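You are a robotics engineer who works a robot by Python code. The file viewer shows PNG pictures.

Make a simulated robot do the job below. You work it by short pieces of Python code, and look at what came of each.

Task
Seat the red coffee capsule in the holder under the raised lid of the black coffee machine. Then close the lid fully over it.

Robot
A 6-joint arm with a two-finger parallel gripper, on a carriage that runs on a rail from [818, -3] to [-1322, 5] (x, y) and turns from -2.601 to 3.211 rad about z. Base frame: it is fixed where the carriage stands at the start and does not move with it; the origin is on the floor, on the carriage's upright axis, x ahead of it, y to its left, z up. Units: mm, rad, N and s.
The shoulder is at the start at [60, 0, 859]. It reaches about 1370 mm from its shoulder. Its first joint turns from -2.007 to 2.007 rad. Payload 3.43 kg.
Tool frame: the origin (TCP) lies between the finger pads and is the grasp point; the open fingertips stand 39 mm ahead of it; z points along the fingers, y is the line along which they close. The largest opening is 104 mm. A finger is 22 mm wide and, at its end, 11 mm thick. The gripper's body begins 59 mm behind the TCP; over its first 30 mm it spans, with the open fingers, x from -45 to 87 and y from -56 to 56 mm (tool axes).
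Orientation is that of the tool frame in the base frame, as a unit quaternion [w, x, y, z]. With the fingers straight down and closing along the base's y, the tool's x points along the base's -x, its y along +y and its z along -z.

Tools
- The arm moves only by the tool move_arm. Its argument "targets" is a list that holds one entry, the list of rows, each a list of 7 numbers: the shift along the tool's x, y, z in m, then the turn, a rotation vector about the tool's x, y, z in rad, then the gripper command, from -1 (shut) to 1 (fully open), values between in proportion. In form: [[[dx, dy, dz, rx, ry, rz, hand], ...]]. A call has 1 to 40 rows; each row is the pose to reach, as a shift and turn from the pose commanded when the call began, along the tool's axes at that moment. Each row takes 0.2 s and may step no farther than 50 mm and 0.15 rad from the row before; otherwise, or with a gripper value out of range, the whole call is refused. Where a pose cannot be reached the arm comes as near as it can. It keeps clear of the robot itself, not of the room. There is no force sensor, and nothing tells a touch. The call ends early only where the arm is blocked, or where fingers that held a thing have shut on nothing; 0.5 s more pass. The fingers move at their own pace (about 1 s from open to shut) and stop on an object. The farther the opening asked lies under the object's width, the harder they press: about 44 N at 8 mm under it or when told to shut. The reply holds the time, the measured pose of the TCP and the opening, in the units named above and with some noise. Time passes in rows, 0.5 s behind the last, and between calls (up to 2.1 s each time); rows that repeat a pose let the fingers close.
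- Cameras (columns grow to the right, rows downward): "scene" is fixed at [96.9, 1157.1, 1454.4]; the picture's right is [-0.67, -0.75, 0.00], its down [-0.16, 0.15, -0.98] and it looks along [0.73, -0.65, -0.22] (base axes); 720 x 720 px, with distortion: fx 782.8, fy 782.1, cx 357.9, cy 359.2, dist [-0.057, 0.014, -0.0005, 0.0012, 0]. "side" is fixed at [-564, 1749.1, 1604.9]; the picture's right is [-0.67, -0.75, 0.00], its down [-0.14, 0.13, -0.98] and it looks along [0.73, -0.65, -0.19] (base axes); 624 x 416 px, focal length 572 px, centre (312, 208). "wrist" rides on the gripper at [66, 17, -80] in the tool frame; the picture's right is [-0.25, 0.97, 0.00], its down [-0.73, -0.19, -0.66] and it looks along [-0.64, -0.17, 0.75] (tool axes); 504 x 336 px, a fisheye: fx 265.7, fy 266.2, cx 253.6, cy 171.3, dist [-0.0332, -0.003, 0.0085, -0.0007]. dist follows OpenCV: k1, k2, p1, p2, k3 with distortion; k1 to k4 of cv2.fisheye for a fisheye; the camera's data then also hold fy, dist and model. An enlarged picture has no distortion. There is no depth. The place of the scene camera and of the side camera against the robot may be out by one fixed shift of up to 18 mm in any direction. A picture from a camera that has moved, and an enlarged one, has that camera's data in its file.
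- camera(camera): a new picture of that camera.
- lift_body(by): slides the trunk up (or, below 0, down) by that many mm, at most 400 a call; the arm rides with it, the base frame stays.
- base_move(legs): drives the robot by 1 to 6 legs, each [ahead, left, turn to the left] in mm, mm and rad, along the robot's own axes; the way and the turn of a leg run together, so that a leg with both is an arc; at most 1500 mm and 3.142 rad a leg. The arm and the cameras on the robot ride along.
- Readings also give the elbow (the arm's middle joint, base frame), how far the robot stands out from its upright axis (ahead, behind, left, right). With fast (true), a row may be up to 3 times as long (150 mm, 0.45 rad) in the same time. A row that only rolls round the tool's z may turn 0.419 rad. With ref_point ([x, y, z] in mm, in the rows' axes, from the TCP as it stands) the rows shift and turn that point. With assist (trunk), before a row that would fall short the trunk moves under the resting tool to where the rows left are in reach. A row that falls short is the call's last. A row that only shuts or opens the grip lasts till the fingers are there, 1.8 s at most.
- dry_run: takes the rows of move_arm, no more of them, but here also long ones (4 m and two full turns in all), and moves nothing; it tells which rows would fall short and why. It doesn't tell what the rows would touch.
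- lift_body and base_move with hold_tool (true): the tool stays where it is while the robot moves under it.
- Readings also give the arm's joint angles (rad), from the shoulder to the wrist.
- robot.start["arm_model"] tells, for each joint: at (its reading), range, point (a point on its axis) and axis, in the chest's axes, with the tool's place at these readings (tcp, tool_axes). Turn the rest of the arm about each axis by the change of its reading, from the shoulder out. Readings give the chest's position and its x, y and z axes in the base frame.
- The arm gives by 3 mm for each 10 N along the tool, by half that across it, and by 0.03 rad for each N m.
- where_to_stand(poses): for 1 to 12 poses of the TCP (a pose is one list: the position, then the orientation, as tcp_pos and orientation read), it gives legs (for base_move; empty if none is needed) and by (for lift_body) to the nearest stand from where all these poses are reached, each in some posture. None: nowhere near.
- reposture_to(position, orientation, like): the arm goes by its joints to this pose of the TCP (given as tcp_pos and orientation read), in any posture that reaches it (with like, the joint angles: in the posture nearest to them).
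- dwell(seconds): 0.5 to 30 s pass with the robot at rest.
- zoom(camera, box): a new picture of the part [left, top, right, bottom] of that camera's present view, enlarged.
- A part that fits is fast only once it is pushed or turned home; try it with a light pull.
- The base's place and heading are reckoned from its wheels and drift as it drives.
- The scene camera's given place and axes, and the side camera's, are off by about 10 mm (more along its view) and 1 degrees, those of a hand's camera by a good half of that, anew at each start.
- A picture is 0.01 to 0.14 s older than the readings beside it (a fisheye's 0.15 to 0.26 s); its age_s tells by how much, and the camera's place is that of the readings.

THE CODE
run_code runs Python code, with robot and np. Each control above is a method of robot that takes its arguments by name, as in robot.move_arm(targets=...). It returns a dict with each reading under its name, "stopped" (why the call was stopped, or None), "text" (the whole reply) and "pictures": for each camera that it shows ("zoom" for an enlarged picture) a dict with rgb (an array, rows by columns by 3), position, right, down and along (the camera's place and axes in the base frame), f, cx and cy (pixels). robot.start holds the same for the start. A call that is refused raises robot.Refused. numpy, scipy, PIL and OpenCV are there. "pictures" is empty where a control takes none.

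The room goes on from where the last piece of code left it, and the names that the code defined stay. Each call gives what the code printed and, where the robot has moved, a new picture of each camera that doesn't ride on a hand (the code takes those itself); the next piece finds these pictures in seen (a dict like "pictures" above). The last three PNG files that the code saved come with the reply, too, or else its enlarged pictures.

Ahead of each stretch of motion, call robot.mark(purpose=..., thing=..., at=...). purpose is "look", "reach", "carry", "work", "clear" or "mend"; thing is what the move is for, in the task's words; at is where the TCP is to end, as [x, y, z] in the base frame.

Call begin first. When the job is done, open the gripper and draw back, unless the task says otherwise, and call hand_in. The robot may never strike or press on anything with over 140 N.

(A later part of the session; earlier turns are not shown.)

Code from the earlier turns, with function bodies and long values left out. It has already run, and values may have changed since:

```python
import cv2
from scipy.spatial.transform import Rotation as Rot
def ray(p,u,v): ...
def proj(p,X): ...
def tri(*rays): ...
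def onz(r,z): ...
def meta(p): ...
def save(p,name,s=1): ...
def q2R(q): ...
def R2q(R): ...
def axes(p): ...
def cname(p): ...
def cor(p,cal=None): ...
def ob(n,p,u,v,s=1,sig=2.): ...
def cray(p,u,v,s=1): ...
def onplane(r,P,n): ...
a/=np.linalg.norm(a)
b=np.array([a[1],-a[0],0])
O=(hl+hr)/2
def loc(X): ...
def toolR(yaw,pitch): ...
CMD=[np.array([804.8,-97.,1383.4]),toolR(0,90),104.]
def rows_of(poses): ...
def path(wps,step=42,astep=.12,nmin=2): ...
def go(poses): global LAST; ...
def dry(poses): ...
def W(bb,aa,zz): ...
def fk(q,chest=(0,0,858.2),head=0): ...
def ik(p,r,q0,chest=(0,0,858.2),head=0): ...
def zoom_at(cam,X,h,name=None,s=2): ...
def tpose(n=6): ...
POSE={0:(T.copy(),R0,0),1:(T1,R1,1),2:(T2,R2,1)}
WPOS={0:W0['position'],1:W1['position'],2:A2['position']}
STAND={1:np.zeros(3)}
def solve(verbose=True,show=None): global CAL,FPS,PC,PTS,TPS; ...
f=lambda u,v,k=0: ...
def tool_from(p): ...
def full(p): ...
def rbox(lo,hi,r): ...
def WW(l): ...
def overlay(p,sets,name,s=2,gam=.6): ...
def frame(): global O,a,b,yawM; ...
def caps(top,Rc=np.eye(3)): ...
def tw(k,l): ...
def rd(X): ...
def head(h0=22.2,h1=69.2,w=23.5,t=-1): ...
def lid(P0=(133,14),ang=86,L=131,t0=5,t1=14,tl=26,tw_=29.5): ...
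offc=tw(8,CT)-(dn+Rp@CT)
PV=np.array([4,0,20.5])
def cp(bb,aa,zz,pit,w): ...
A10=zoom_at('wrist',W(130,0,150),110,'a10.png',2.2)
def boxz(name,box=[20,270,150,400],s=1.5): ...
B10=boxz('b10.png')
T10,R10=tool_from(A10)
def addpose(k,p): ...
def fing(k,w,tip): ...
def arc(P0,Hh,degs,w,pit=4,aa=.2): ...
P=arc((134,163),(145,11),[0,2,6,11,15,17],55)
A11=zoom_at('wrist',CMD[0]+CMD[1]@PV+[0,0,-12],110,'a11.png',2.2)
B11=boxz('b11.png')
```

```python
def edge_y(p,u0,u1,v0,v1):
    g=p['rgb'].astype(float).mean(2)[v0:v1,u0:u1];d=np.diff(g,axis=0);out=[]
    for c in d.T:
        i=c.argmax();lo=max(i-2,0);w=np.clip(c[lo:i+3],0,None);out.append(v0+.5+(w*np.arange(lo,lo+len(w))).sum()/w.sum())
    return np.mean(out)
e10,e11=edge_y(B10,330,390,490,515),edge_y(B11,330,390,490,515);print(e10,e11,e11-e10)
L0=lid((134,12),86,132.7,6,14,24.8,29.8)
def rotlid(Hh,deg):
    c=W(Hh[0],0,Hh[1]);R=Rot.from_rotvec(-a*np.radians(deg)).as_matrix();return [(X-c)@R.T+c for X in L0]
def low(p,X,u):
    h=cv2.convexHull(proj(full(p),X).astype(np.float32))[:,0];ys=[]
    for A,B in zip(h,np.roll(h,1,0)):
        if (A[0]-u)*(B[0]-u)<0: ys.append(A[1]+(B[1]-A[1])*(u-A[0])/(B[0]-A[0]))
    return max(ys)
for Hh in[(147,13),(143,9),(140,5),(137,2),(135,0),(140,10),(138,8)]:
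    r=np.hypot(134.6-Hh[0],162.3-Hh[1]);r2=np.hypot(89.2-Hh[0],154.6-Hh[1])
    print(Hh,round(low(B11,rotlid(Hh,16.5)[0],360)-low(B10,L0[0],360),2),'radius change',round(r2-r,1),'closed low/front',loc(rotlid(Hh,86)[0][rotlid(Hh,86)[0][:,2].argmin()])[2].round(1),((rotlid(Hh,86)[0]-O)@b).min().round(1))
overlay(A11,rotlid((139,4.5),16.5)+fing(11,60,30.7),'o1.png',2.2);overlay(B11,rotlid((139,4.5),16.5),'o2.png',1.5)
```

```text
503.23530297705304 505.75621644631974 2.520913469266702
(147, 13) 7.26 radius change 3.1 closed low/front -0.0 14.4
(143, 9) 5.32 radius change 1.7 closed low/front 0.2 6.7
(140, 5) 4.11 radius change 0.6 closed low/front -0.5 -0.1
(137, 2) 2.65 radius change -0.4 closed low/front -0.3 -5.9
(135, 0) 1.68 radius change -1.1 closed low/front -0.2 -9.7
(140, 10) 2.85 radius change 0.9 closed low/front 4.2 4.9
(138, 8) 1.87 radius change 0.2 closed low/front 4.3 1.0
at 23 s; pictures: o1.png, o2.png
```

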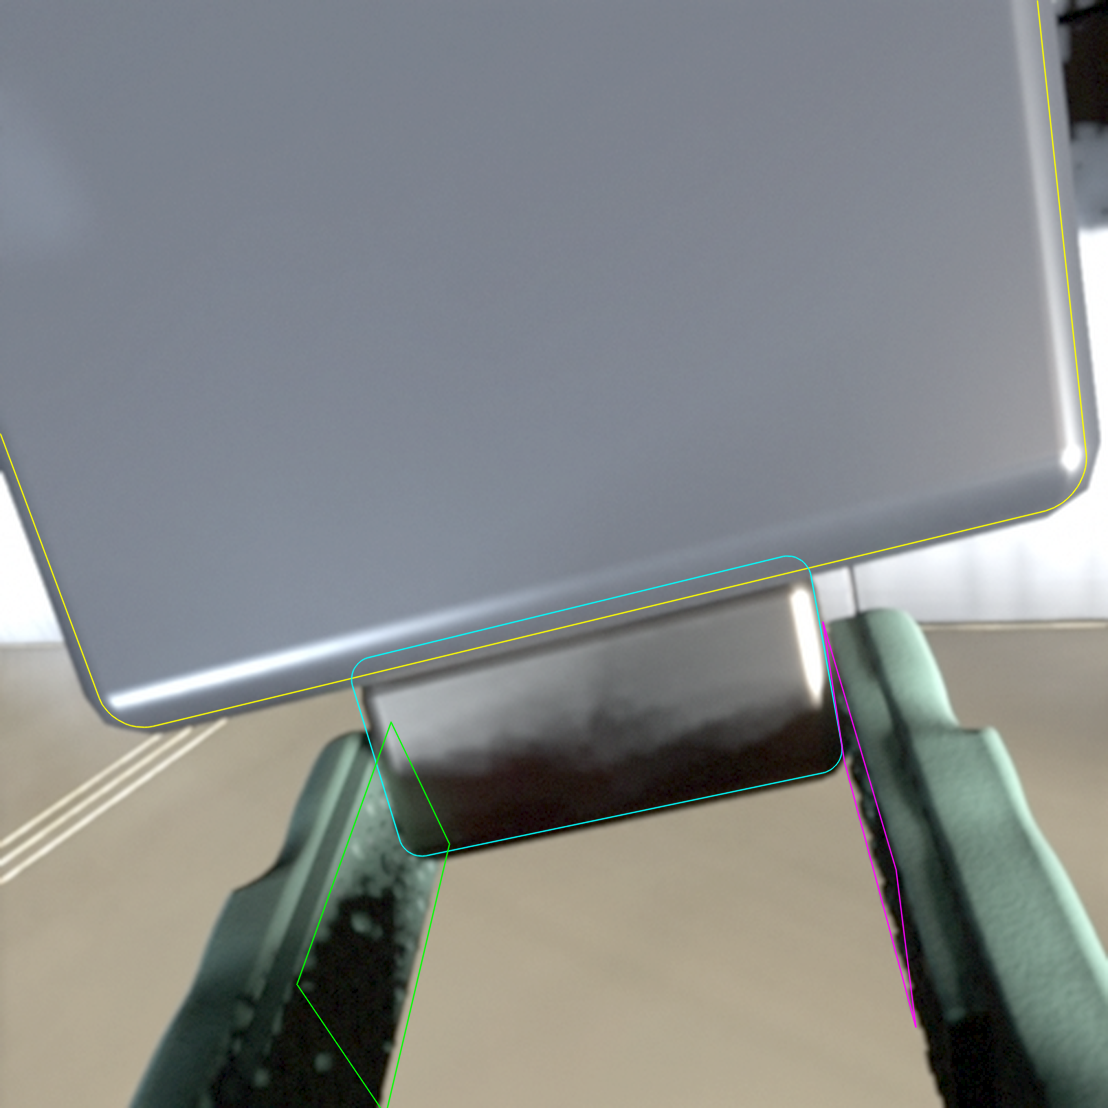

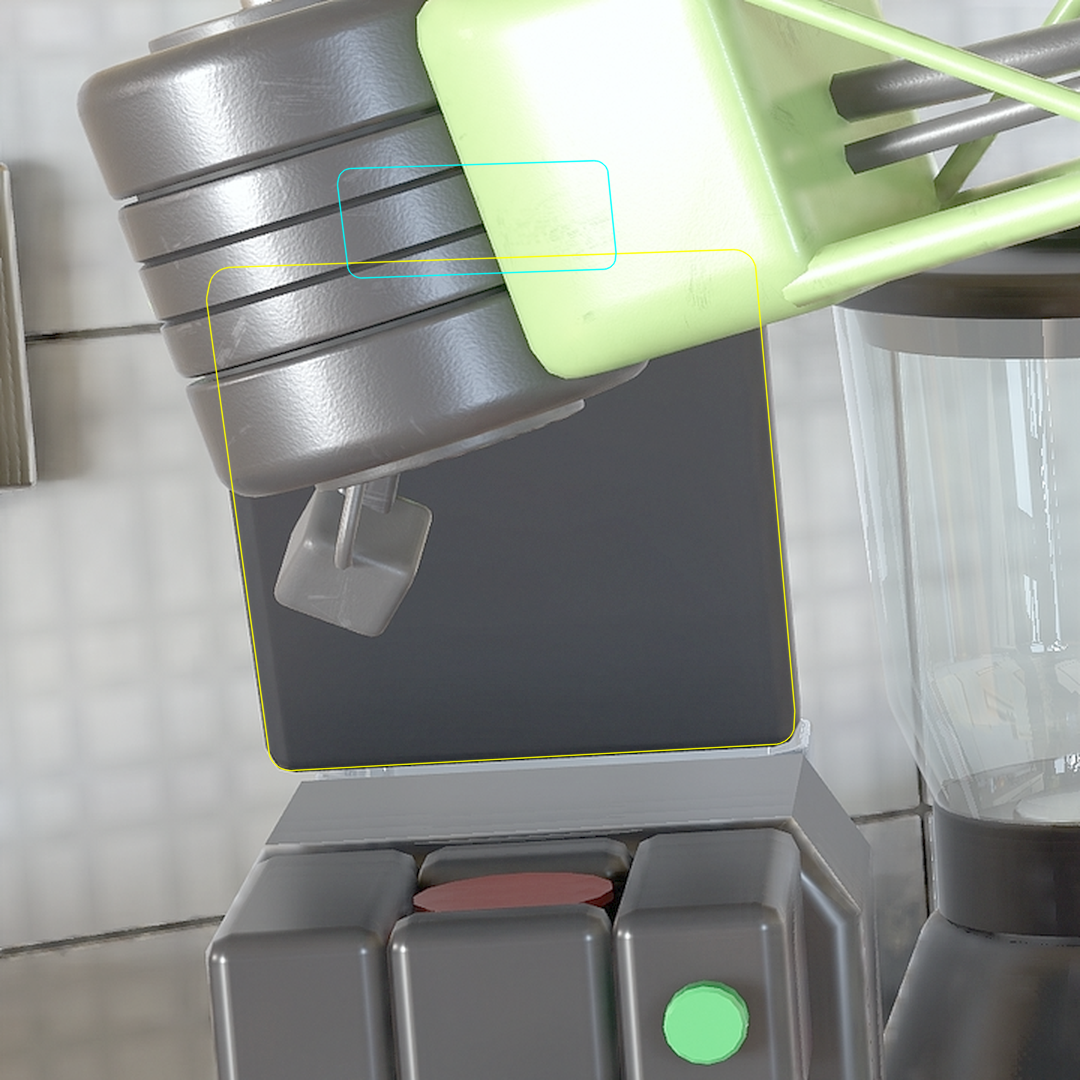

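```python
HG=(138,3.5)
P=arc((89.5,154.5),HG,[2,6,12,19,26,33,40,46,51,54,55],55)
dry(P)
robot.mark(purpose='work',thing='lid of the coffee machine',at=[float(x) for x in P[-1][0]])
go(P);ST12=LAST
A12=zoom_at('wrist',CMD[0]+CMD[1]@PV+[0,0,-25],125,'a12.png',2.2);addpose(12,A12)
B12=boxz('b12.png',[10,320,140,450]);print(loc(tw(12,PV)),loc(CMD[0]+offc+CMD[1]@PV))
overlay(A12,rotlid(HG,71.7)+fing(12,60,30.7)+head()[:3],'o1.png',2.2)
```

```text
every row is in reach
time: 25.2
tcp_pos: [1435.6, 585.6, 1180.6]
orientation: [0.664, 0.176, 0.708, -0.163]
grip_width: 59.7
joint angles: [0.0, 0.649, 0.0, 1.435, -1.641, 1.318, 2.086]
elbow: [958.2, 376.8, 1379.0]
joints allow a turn about the tool's z of: [0.873, -5.061]
trunk travel left (down, up): [-474.0, 516.0]
robot x, y, heading: [609.9, -0.6, 0.823]
stands out: [1039.0, 1558.0, 1688.0, 413.0]
chest position: [612.6, -2.7, 857.9]
chest axes: [[0.6769, 0.736, 0.0], [-0.736, 0.6769, 0.0002], [0.0002, -0.0002, 1.0]] 
stopped None err [ 0.9 -3.6  0.4] [-0.3 -0.3  0.1]
[-10.6  -0.2  50.7] [-13.5   0.2  50.4]
at 25 s; pictures: scene, side, a12.png, b12.png, o1.png
```

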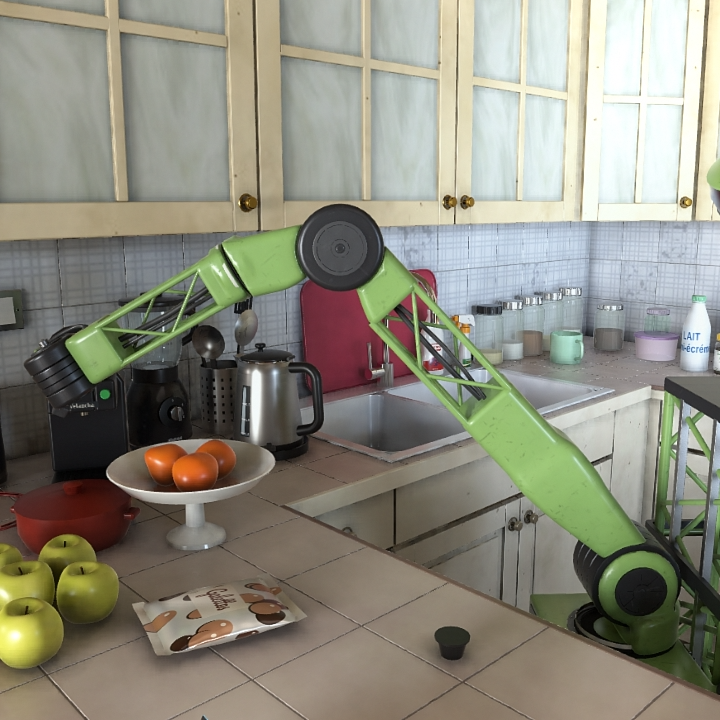

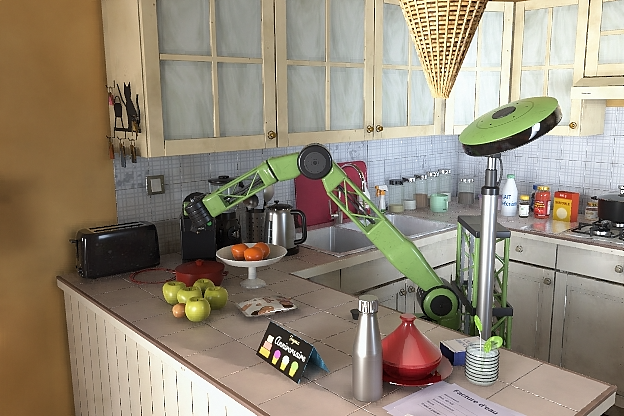

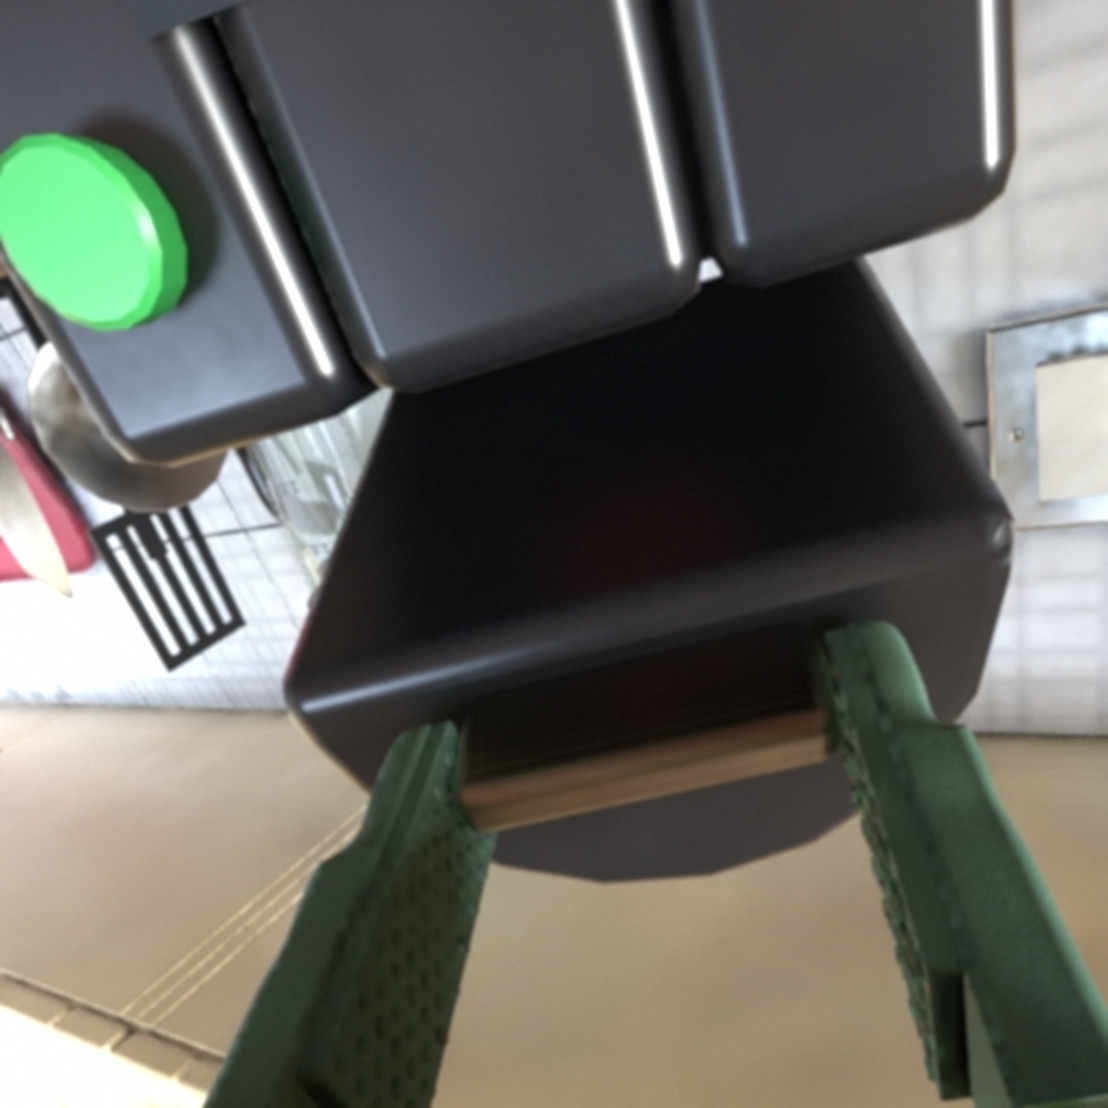

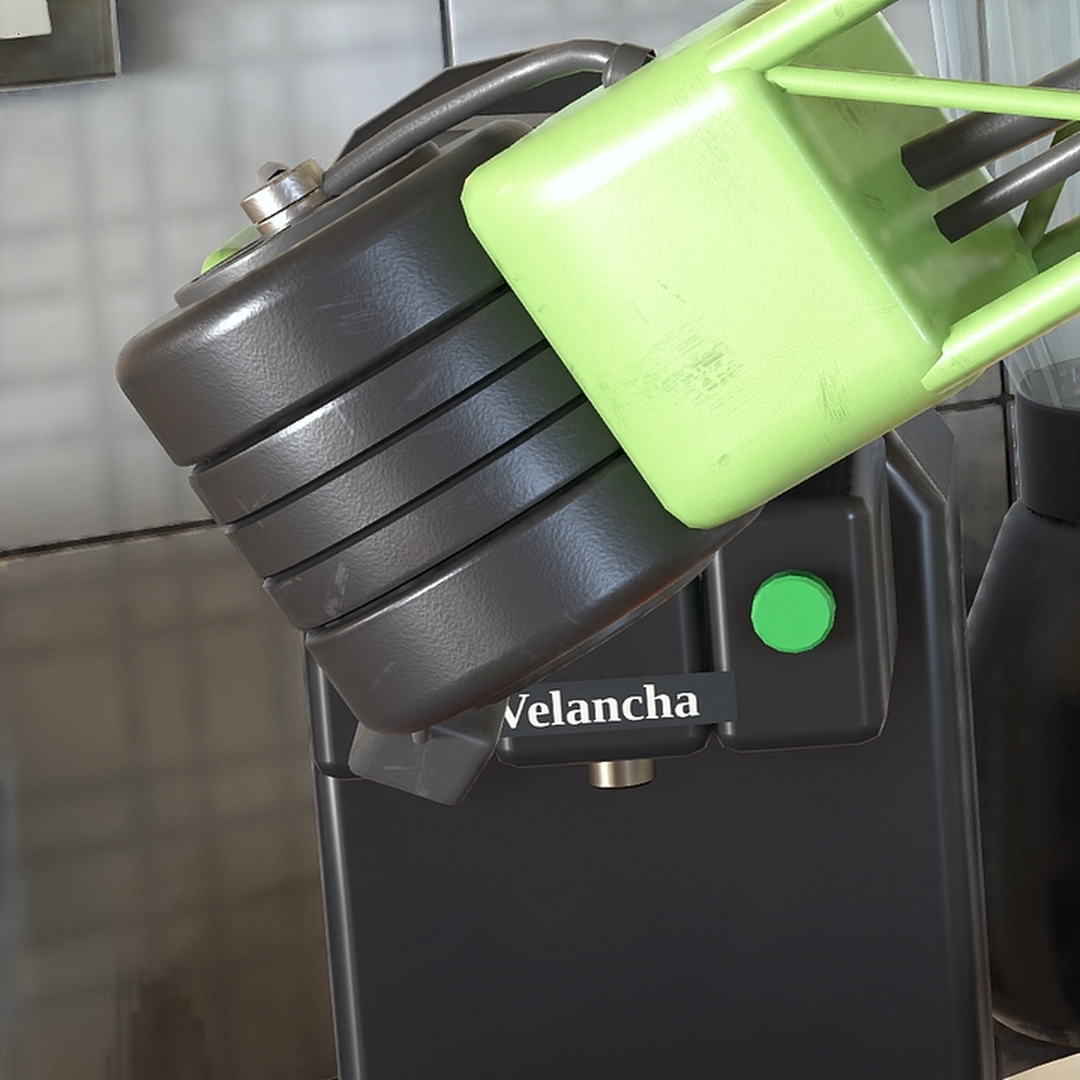

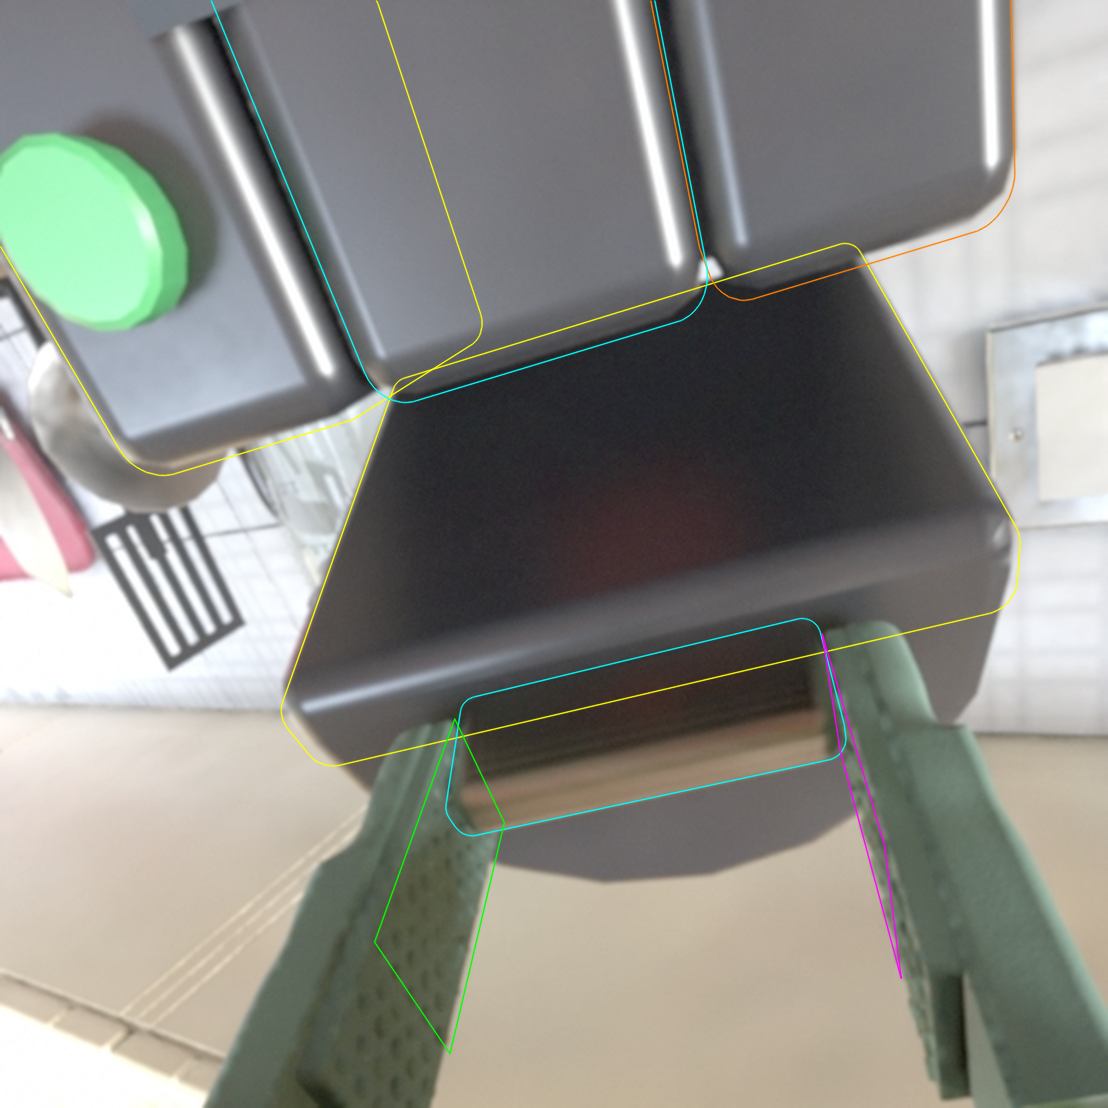

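```python
HG=(140,5)
P=arc((-10.8,50.4),HG,[1.5,4.5,8,11,13.3,14.8,15.7,16.2],55)
robot.mark(purpose='work',thing='lid of the coffee machine',at=[float(x) for x in P[-1][0]])
go(P);ST13=LAST
A13=zoom_at('wrist',CMD[0]+CMD[1]@PV+[0,0,-12],125,'a13.png',2.2);addpose(13,A13)
B13=boxz('b13.png',[10,320,140,450]);print(loc(tw(13,PV)),loc(CMD[0]+offc+CMD[1]@PV))
overlay(A13,rotlid(HG,86)+fing(13,60,30.7)+head()[:3],'o1.png',2.2)
```

```text
time: 27.0
tcp_pos: [1430.3, 591.2, 1146.8]
orientation: [0.668, 0.178, 0.704, -0.165]
grip_width: 59.7
joint angles: [-0.007, 0.674, 0.0, 1.475, -1.662, 1.333, 2.159]
elbow: [962.9, 389.3, 1367.2]
joints allow a turn about the tool's z of: [0.698, -5.061]
trunk travel left (down, up): [-474.0, 516.0]
robot x, y, heading: [609.9, -0.6, 0.823]
stands out: [1038.0, 1558.0, 1689.0, 413.0]
chest position: [612.0, -2.9, 858.3]
chest axes: [[0.6768, 0.7362, 0.0009], [-0.7362, 0.6768, -0.0002], [-0.0007, -0.0005, 1.0]] 
stopped None err [-0.9  0.2 10.4] [-0.  -0.9  0.3]
[-16.6  -0.2  16.8] [-17.5   0.2   6.5]
at 27 s; pictures: scene, side, a13.png, b13.png, o1.png
```

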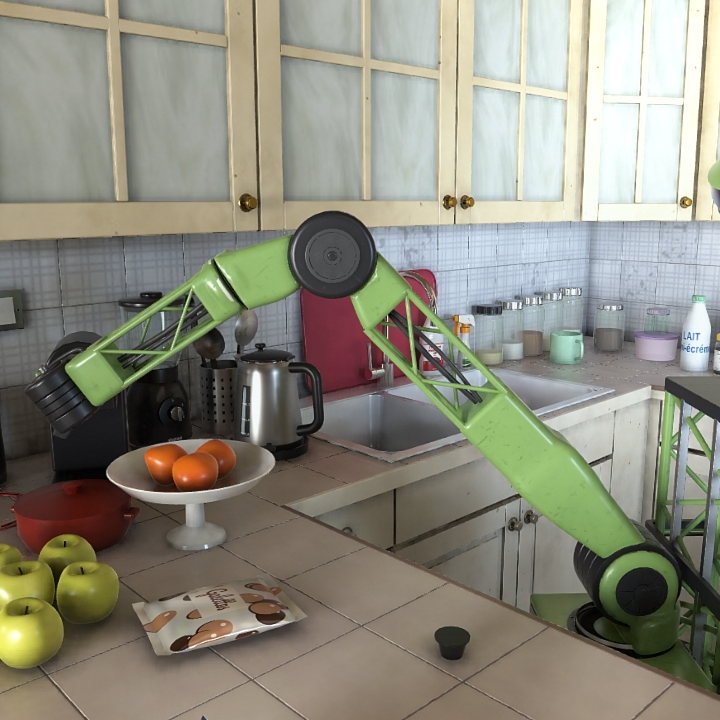

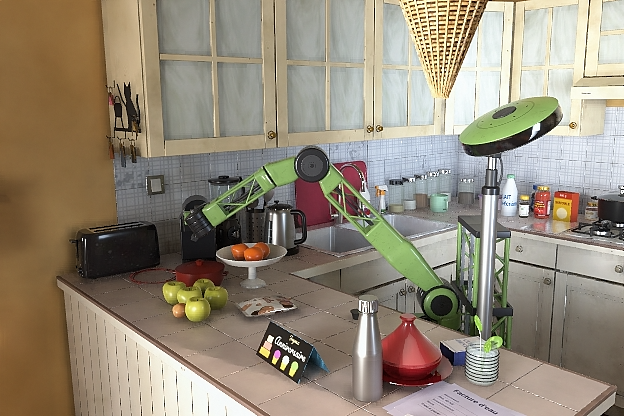

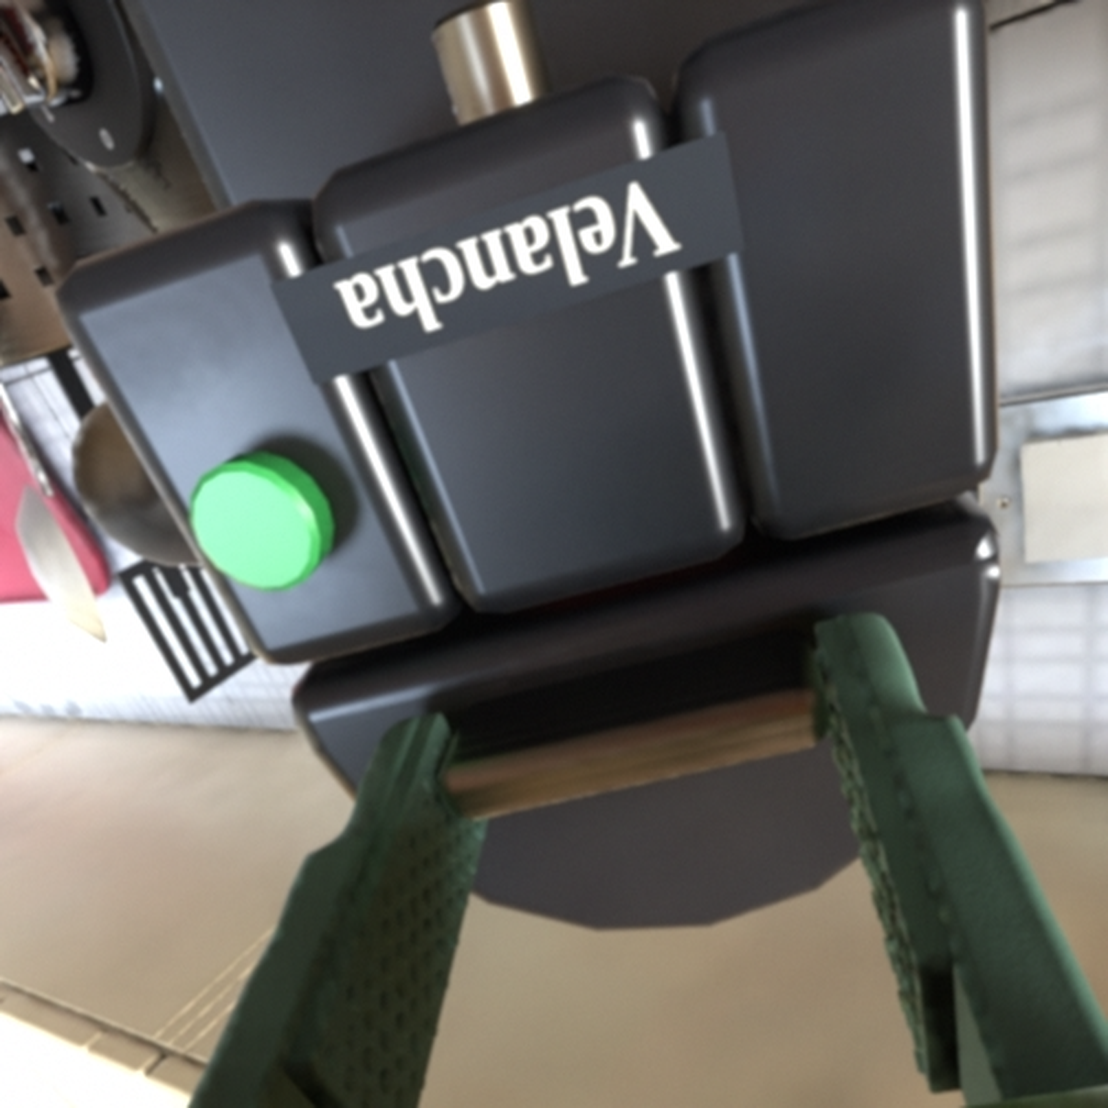

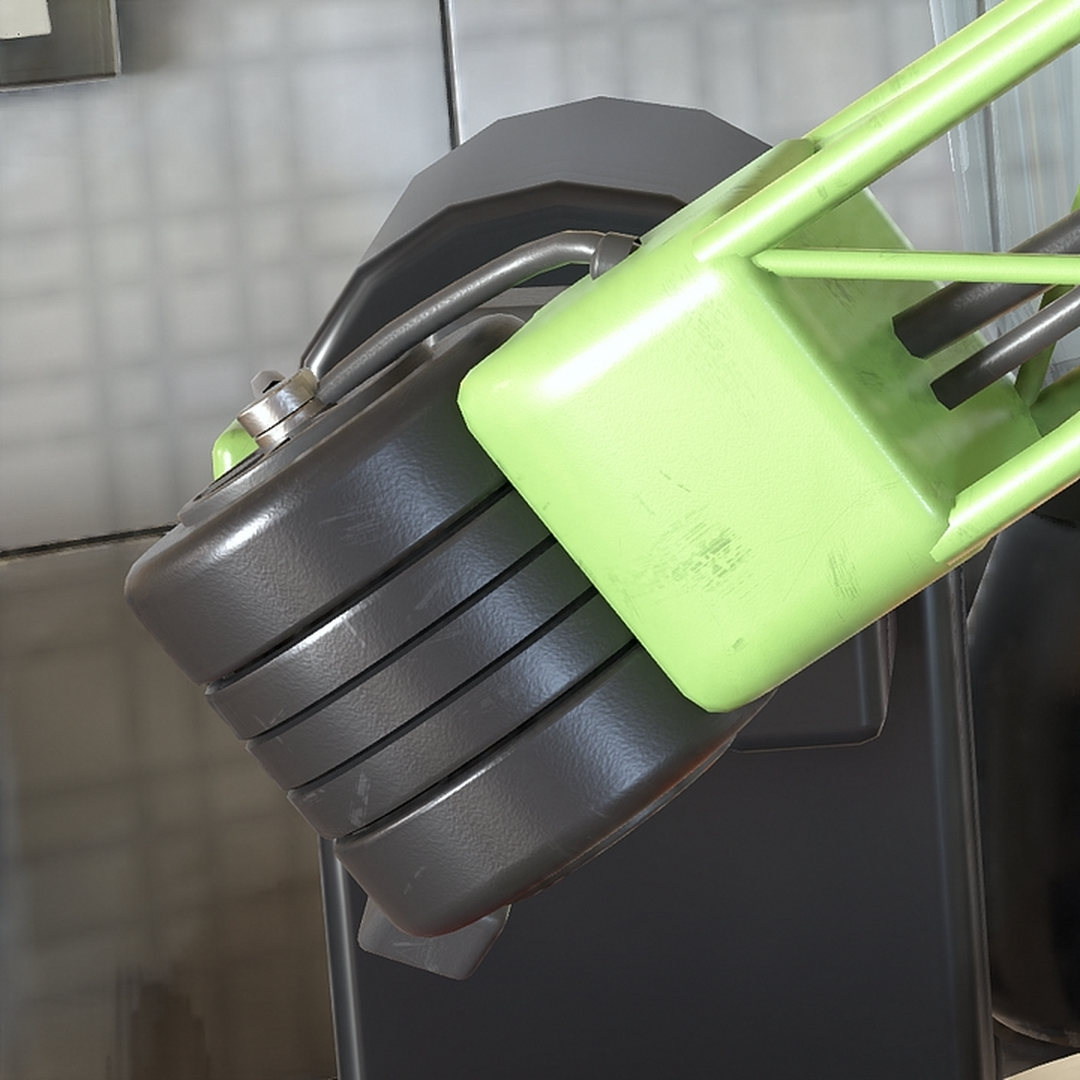

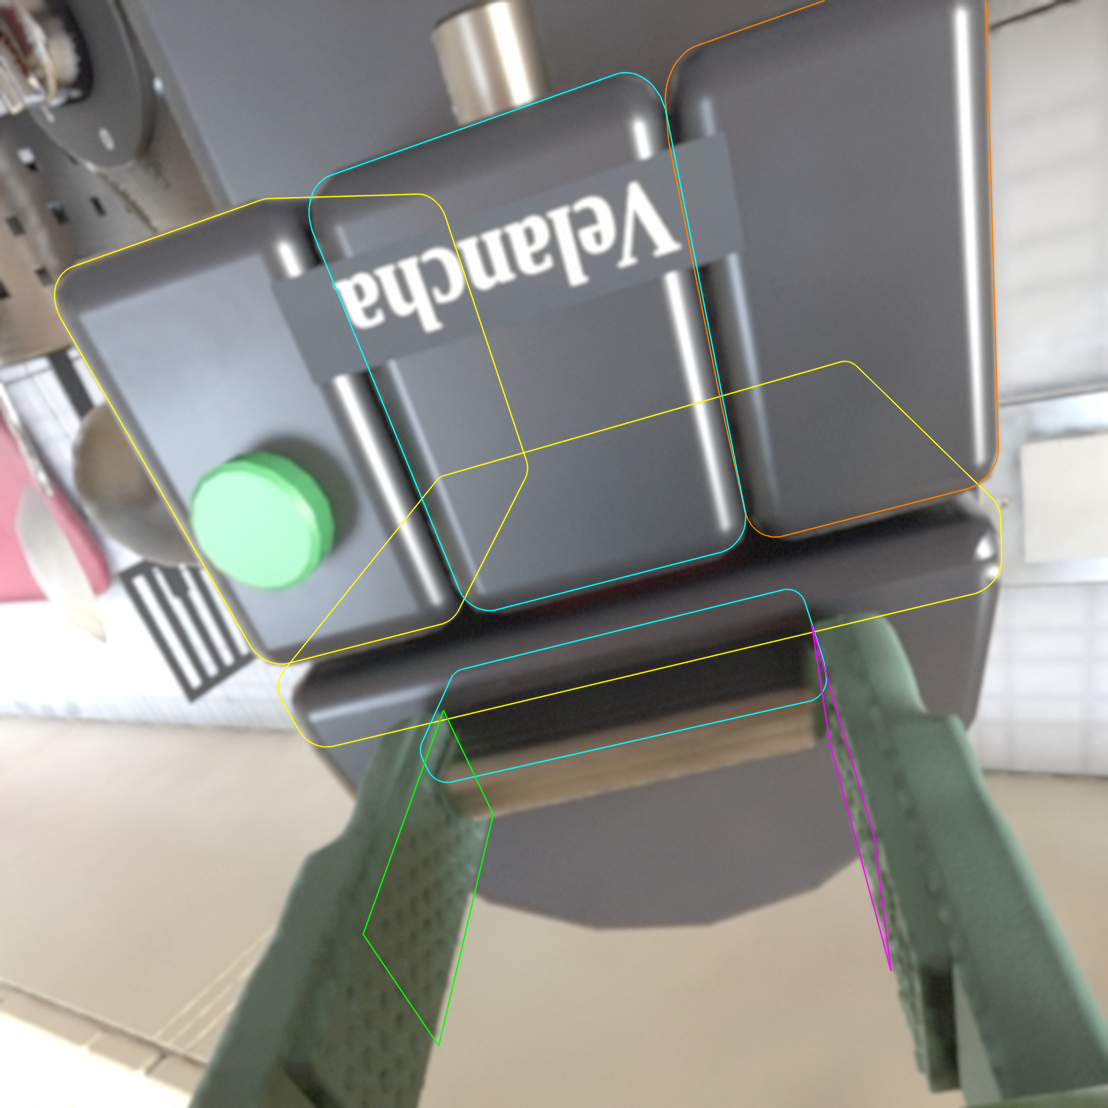

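```python
E1=boxz('e1.png',[25,300,145,420],1.8)
for bb,uv in [(5,(560,182)),(7,(560,182)),(134,(601,96)),(137,(601,96))]:
    print(bb,loc(onplane(ray(full(B13),uv[0]/1.5,uv[1]/1.5),W(bb,0,0),b)))
E2=zoom_at('side',W(60,0,20),35,'e2.png',2)
overlay(A13,rotlid((140,10),86)+rotlid((138,3.5),83.5),'o1.png',2.2)
```

```text
5 [ 5.  -1.2 74.3]
7 [ 7.  -1.  73.9]
134 [134.   -0.4  74. ]
137 [137.   -0.2  73.6]
at 27 s; pictures: e1.png, e2.png, o1.png
```

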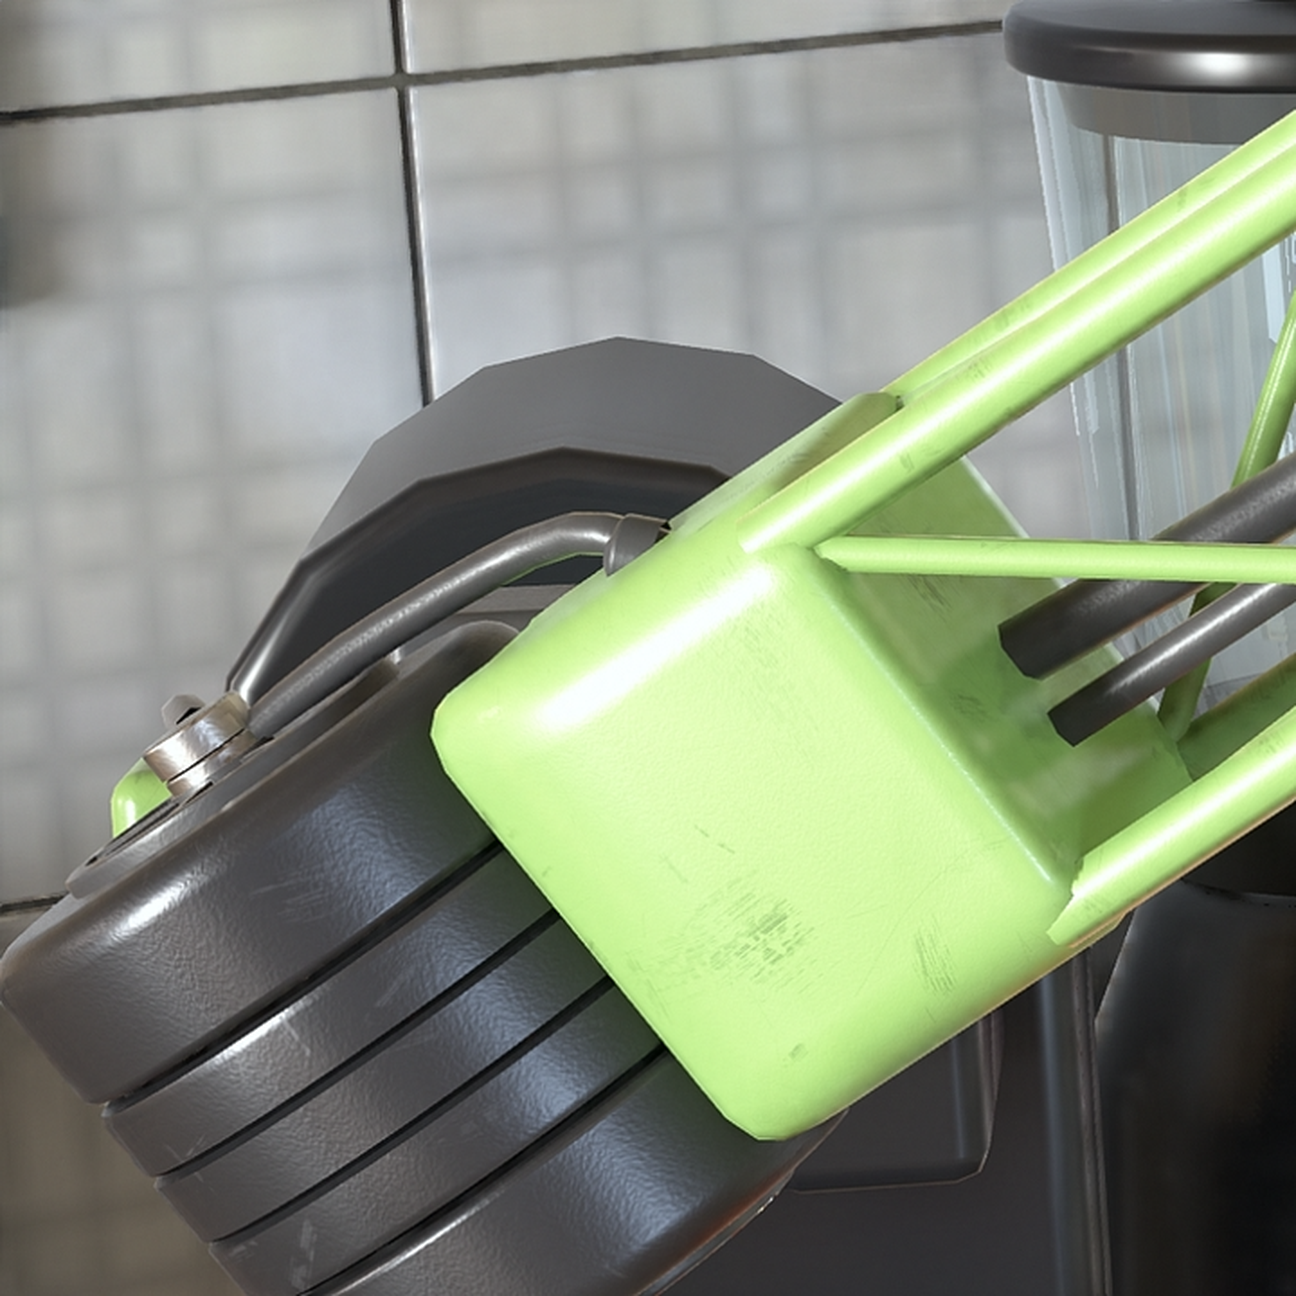

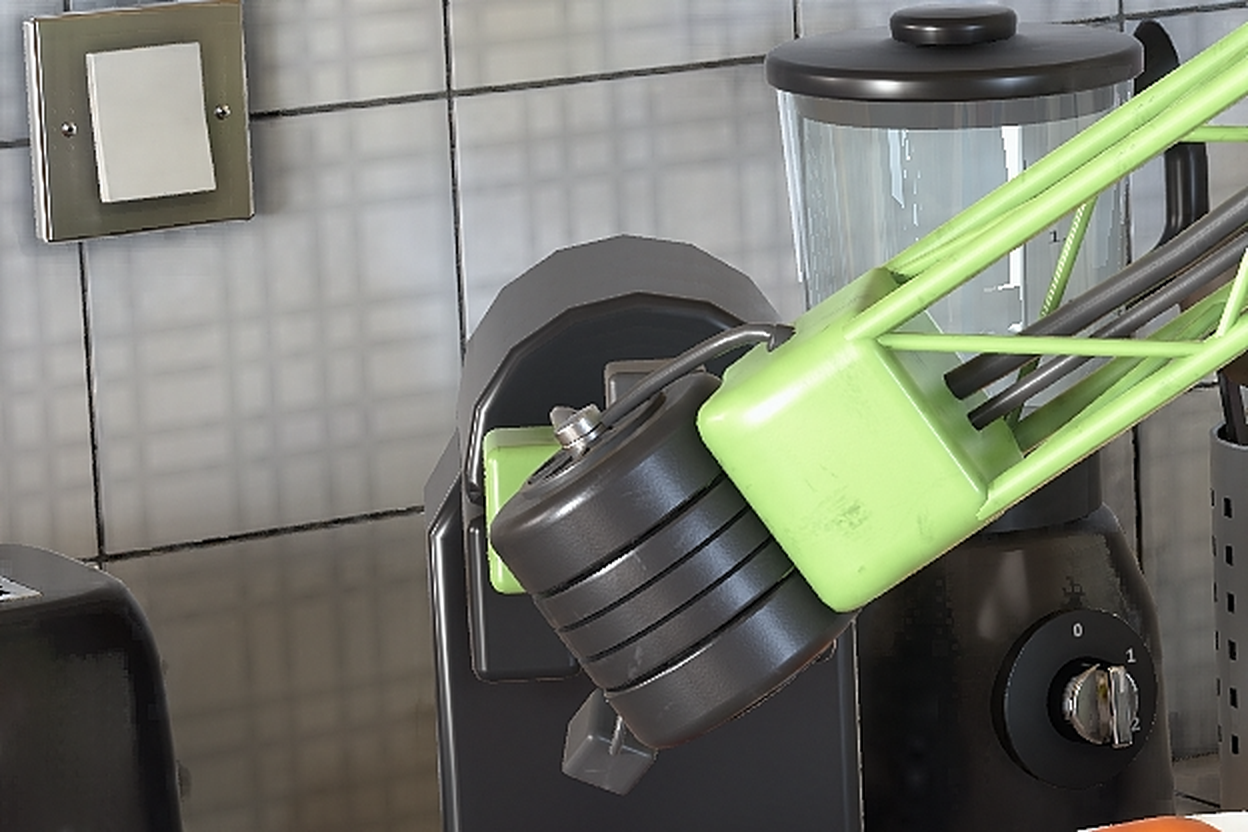

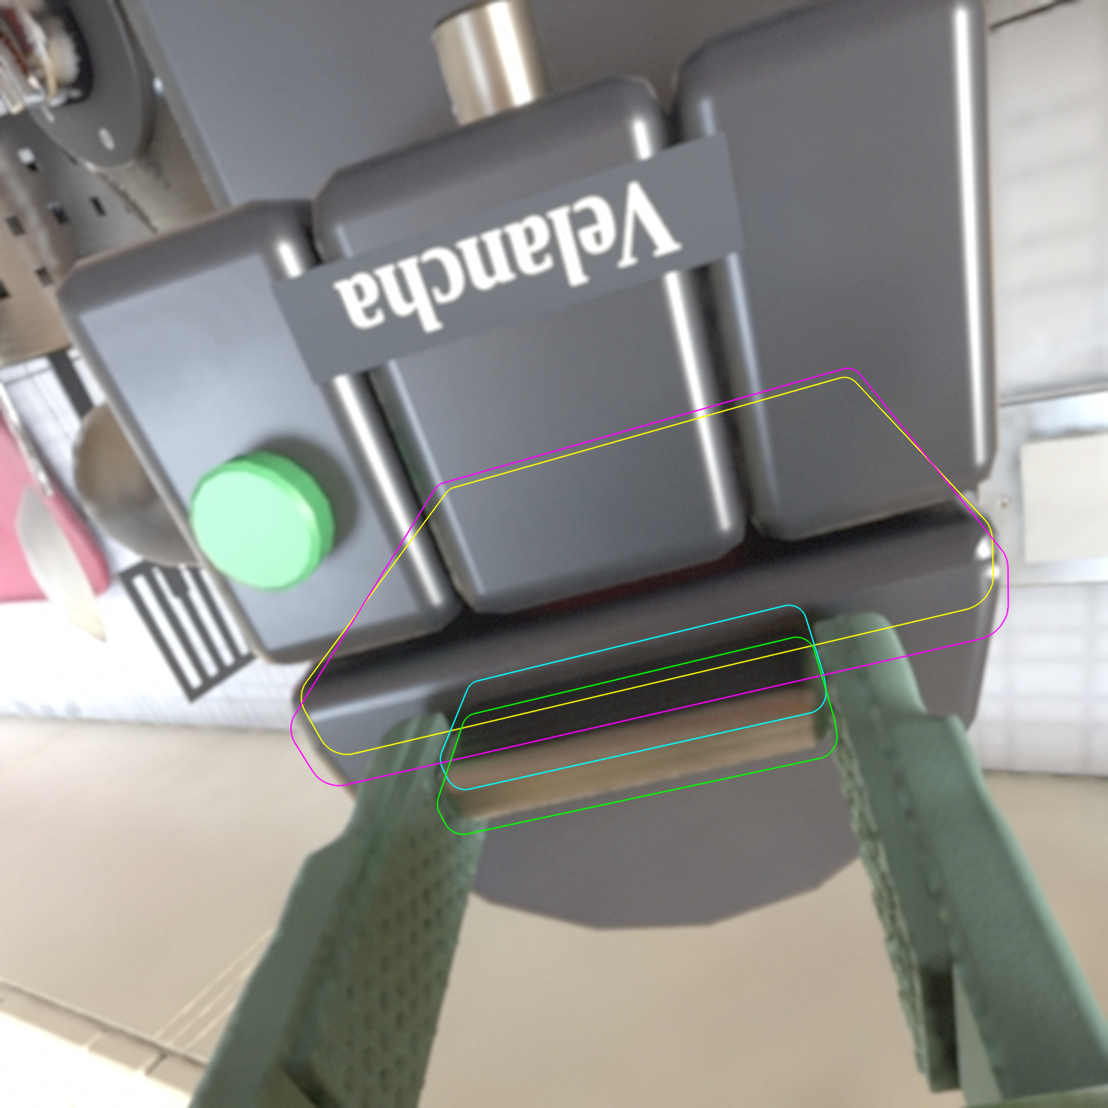

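```python
keep=list(CMD)
P=[cp(-17,.2,11,4,55),cp(-17,.2,14.5,4,55),cp(-17,.2,14.5,4,74)]
CMD[:]=list(P[-1]);P+=path([cp(-55,0,24,6,84),cp(-135,0,140,25,104)],step=35);CMD[:]=keep
print([loc(p+offc+r@np.array([11,0,39])) for p,r,w in P])
t=robot.dry_run(targets=[rows_of(P)])['text'];print(t)
if t.startswith('every row'):
    robot.mark(purpose='clear',thing='lid of the coffee machine',at=[float(x) for x in P[-1][0]])
    go(P)
    A14=zoom_at('wrist',W(10,0,15),80,'a14.png',2.2);addpose(14,A14)
    B14=boxz('b14.png',[10,320,140,450]);E3=zoom_at('side',W(60,0,20),35,'e3.png',2)
```

```text
[array([1. , 0.2, 2.7]), array([1. , 0.2, 6.2]), array([1. , 0.2, 6.2]), array([-9.4,  0.1,  7.9]), array([-29.5,   0. ,  12.4]), array([-55.7,  -0.1,  23.9]), array([-76.8,  -0.1,  42.6]), array([-93.7,  -0.1,  67.1]), array([-108.1,   -0.1,   95.4]), array([-116.9,   -0. ,  115.6]), array([-121.2,   -0. ,  125.8])]
every row is in reach
time: 29.9
tcp_pos: [1329.5, 646.1, 1276.1]
orientation: [0.52, 0.205, 0.819, -0.128]
grip_width: 104.0
joint angles: [-0.113, 0.55, 0.0, 1.241, -1.162, 1.349, 1.716]
elbow: [889.8, 364.8, 1424.2]
joints allow a turn about the tool's z of: [1.222, -4.712]
trunk travel left (down, up): [-474.0, 516.0]
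robot x, y, heading: [609.9, -0.6, 0.823]
stands out: [1034.0, 1558.0, 1689.0, 413.0]
chest position: [612.5, -2.5, 857.9]
chest axes: [[0.6768, 0.7362, 0.0], [-0.7362, 0.6768, 0.0], [0.0, 0.0, 1.0]] 
stopped None err [-0.7  1.6 -0.6] [-0.2  0.2  0.1]
at 30 s; pictures: scene, side, a14.png, b14.png, e3.png
```

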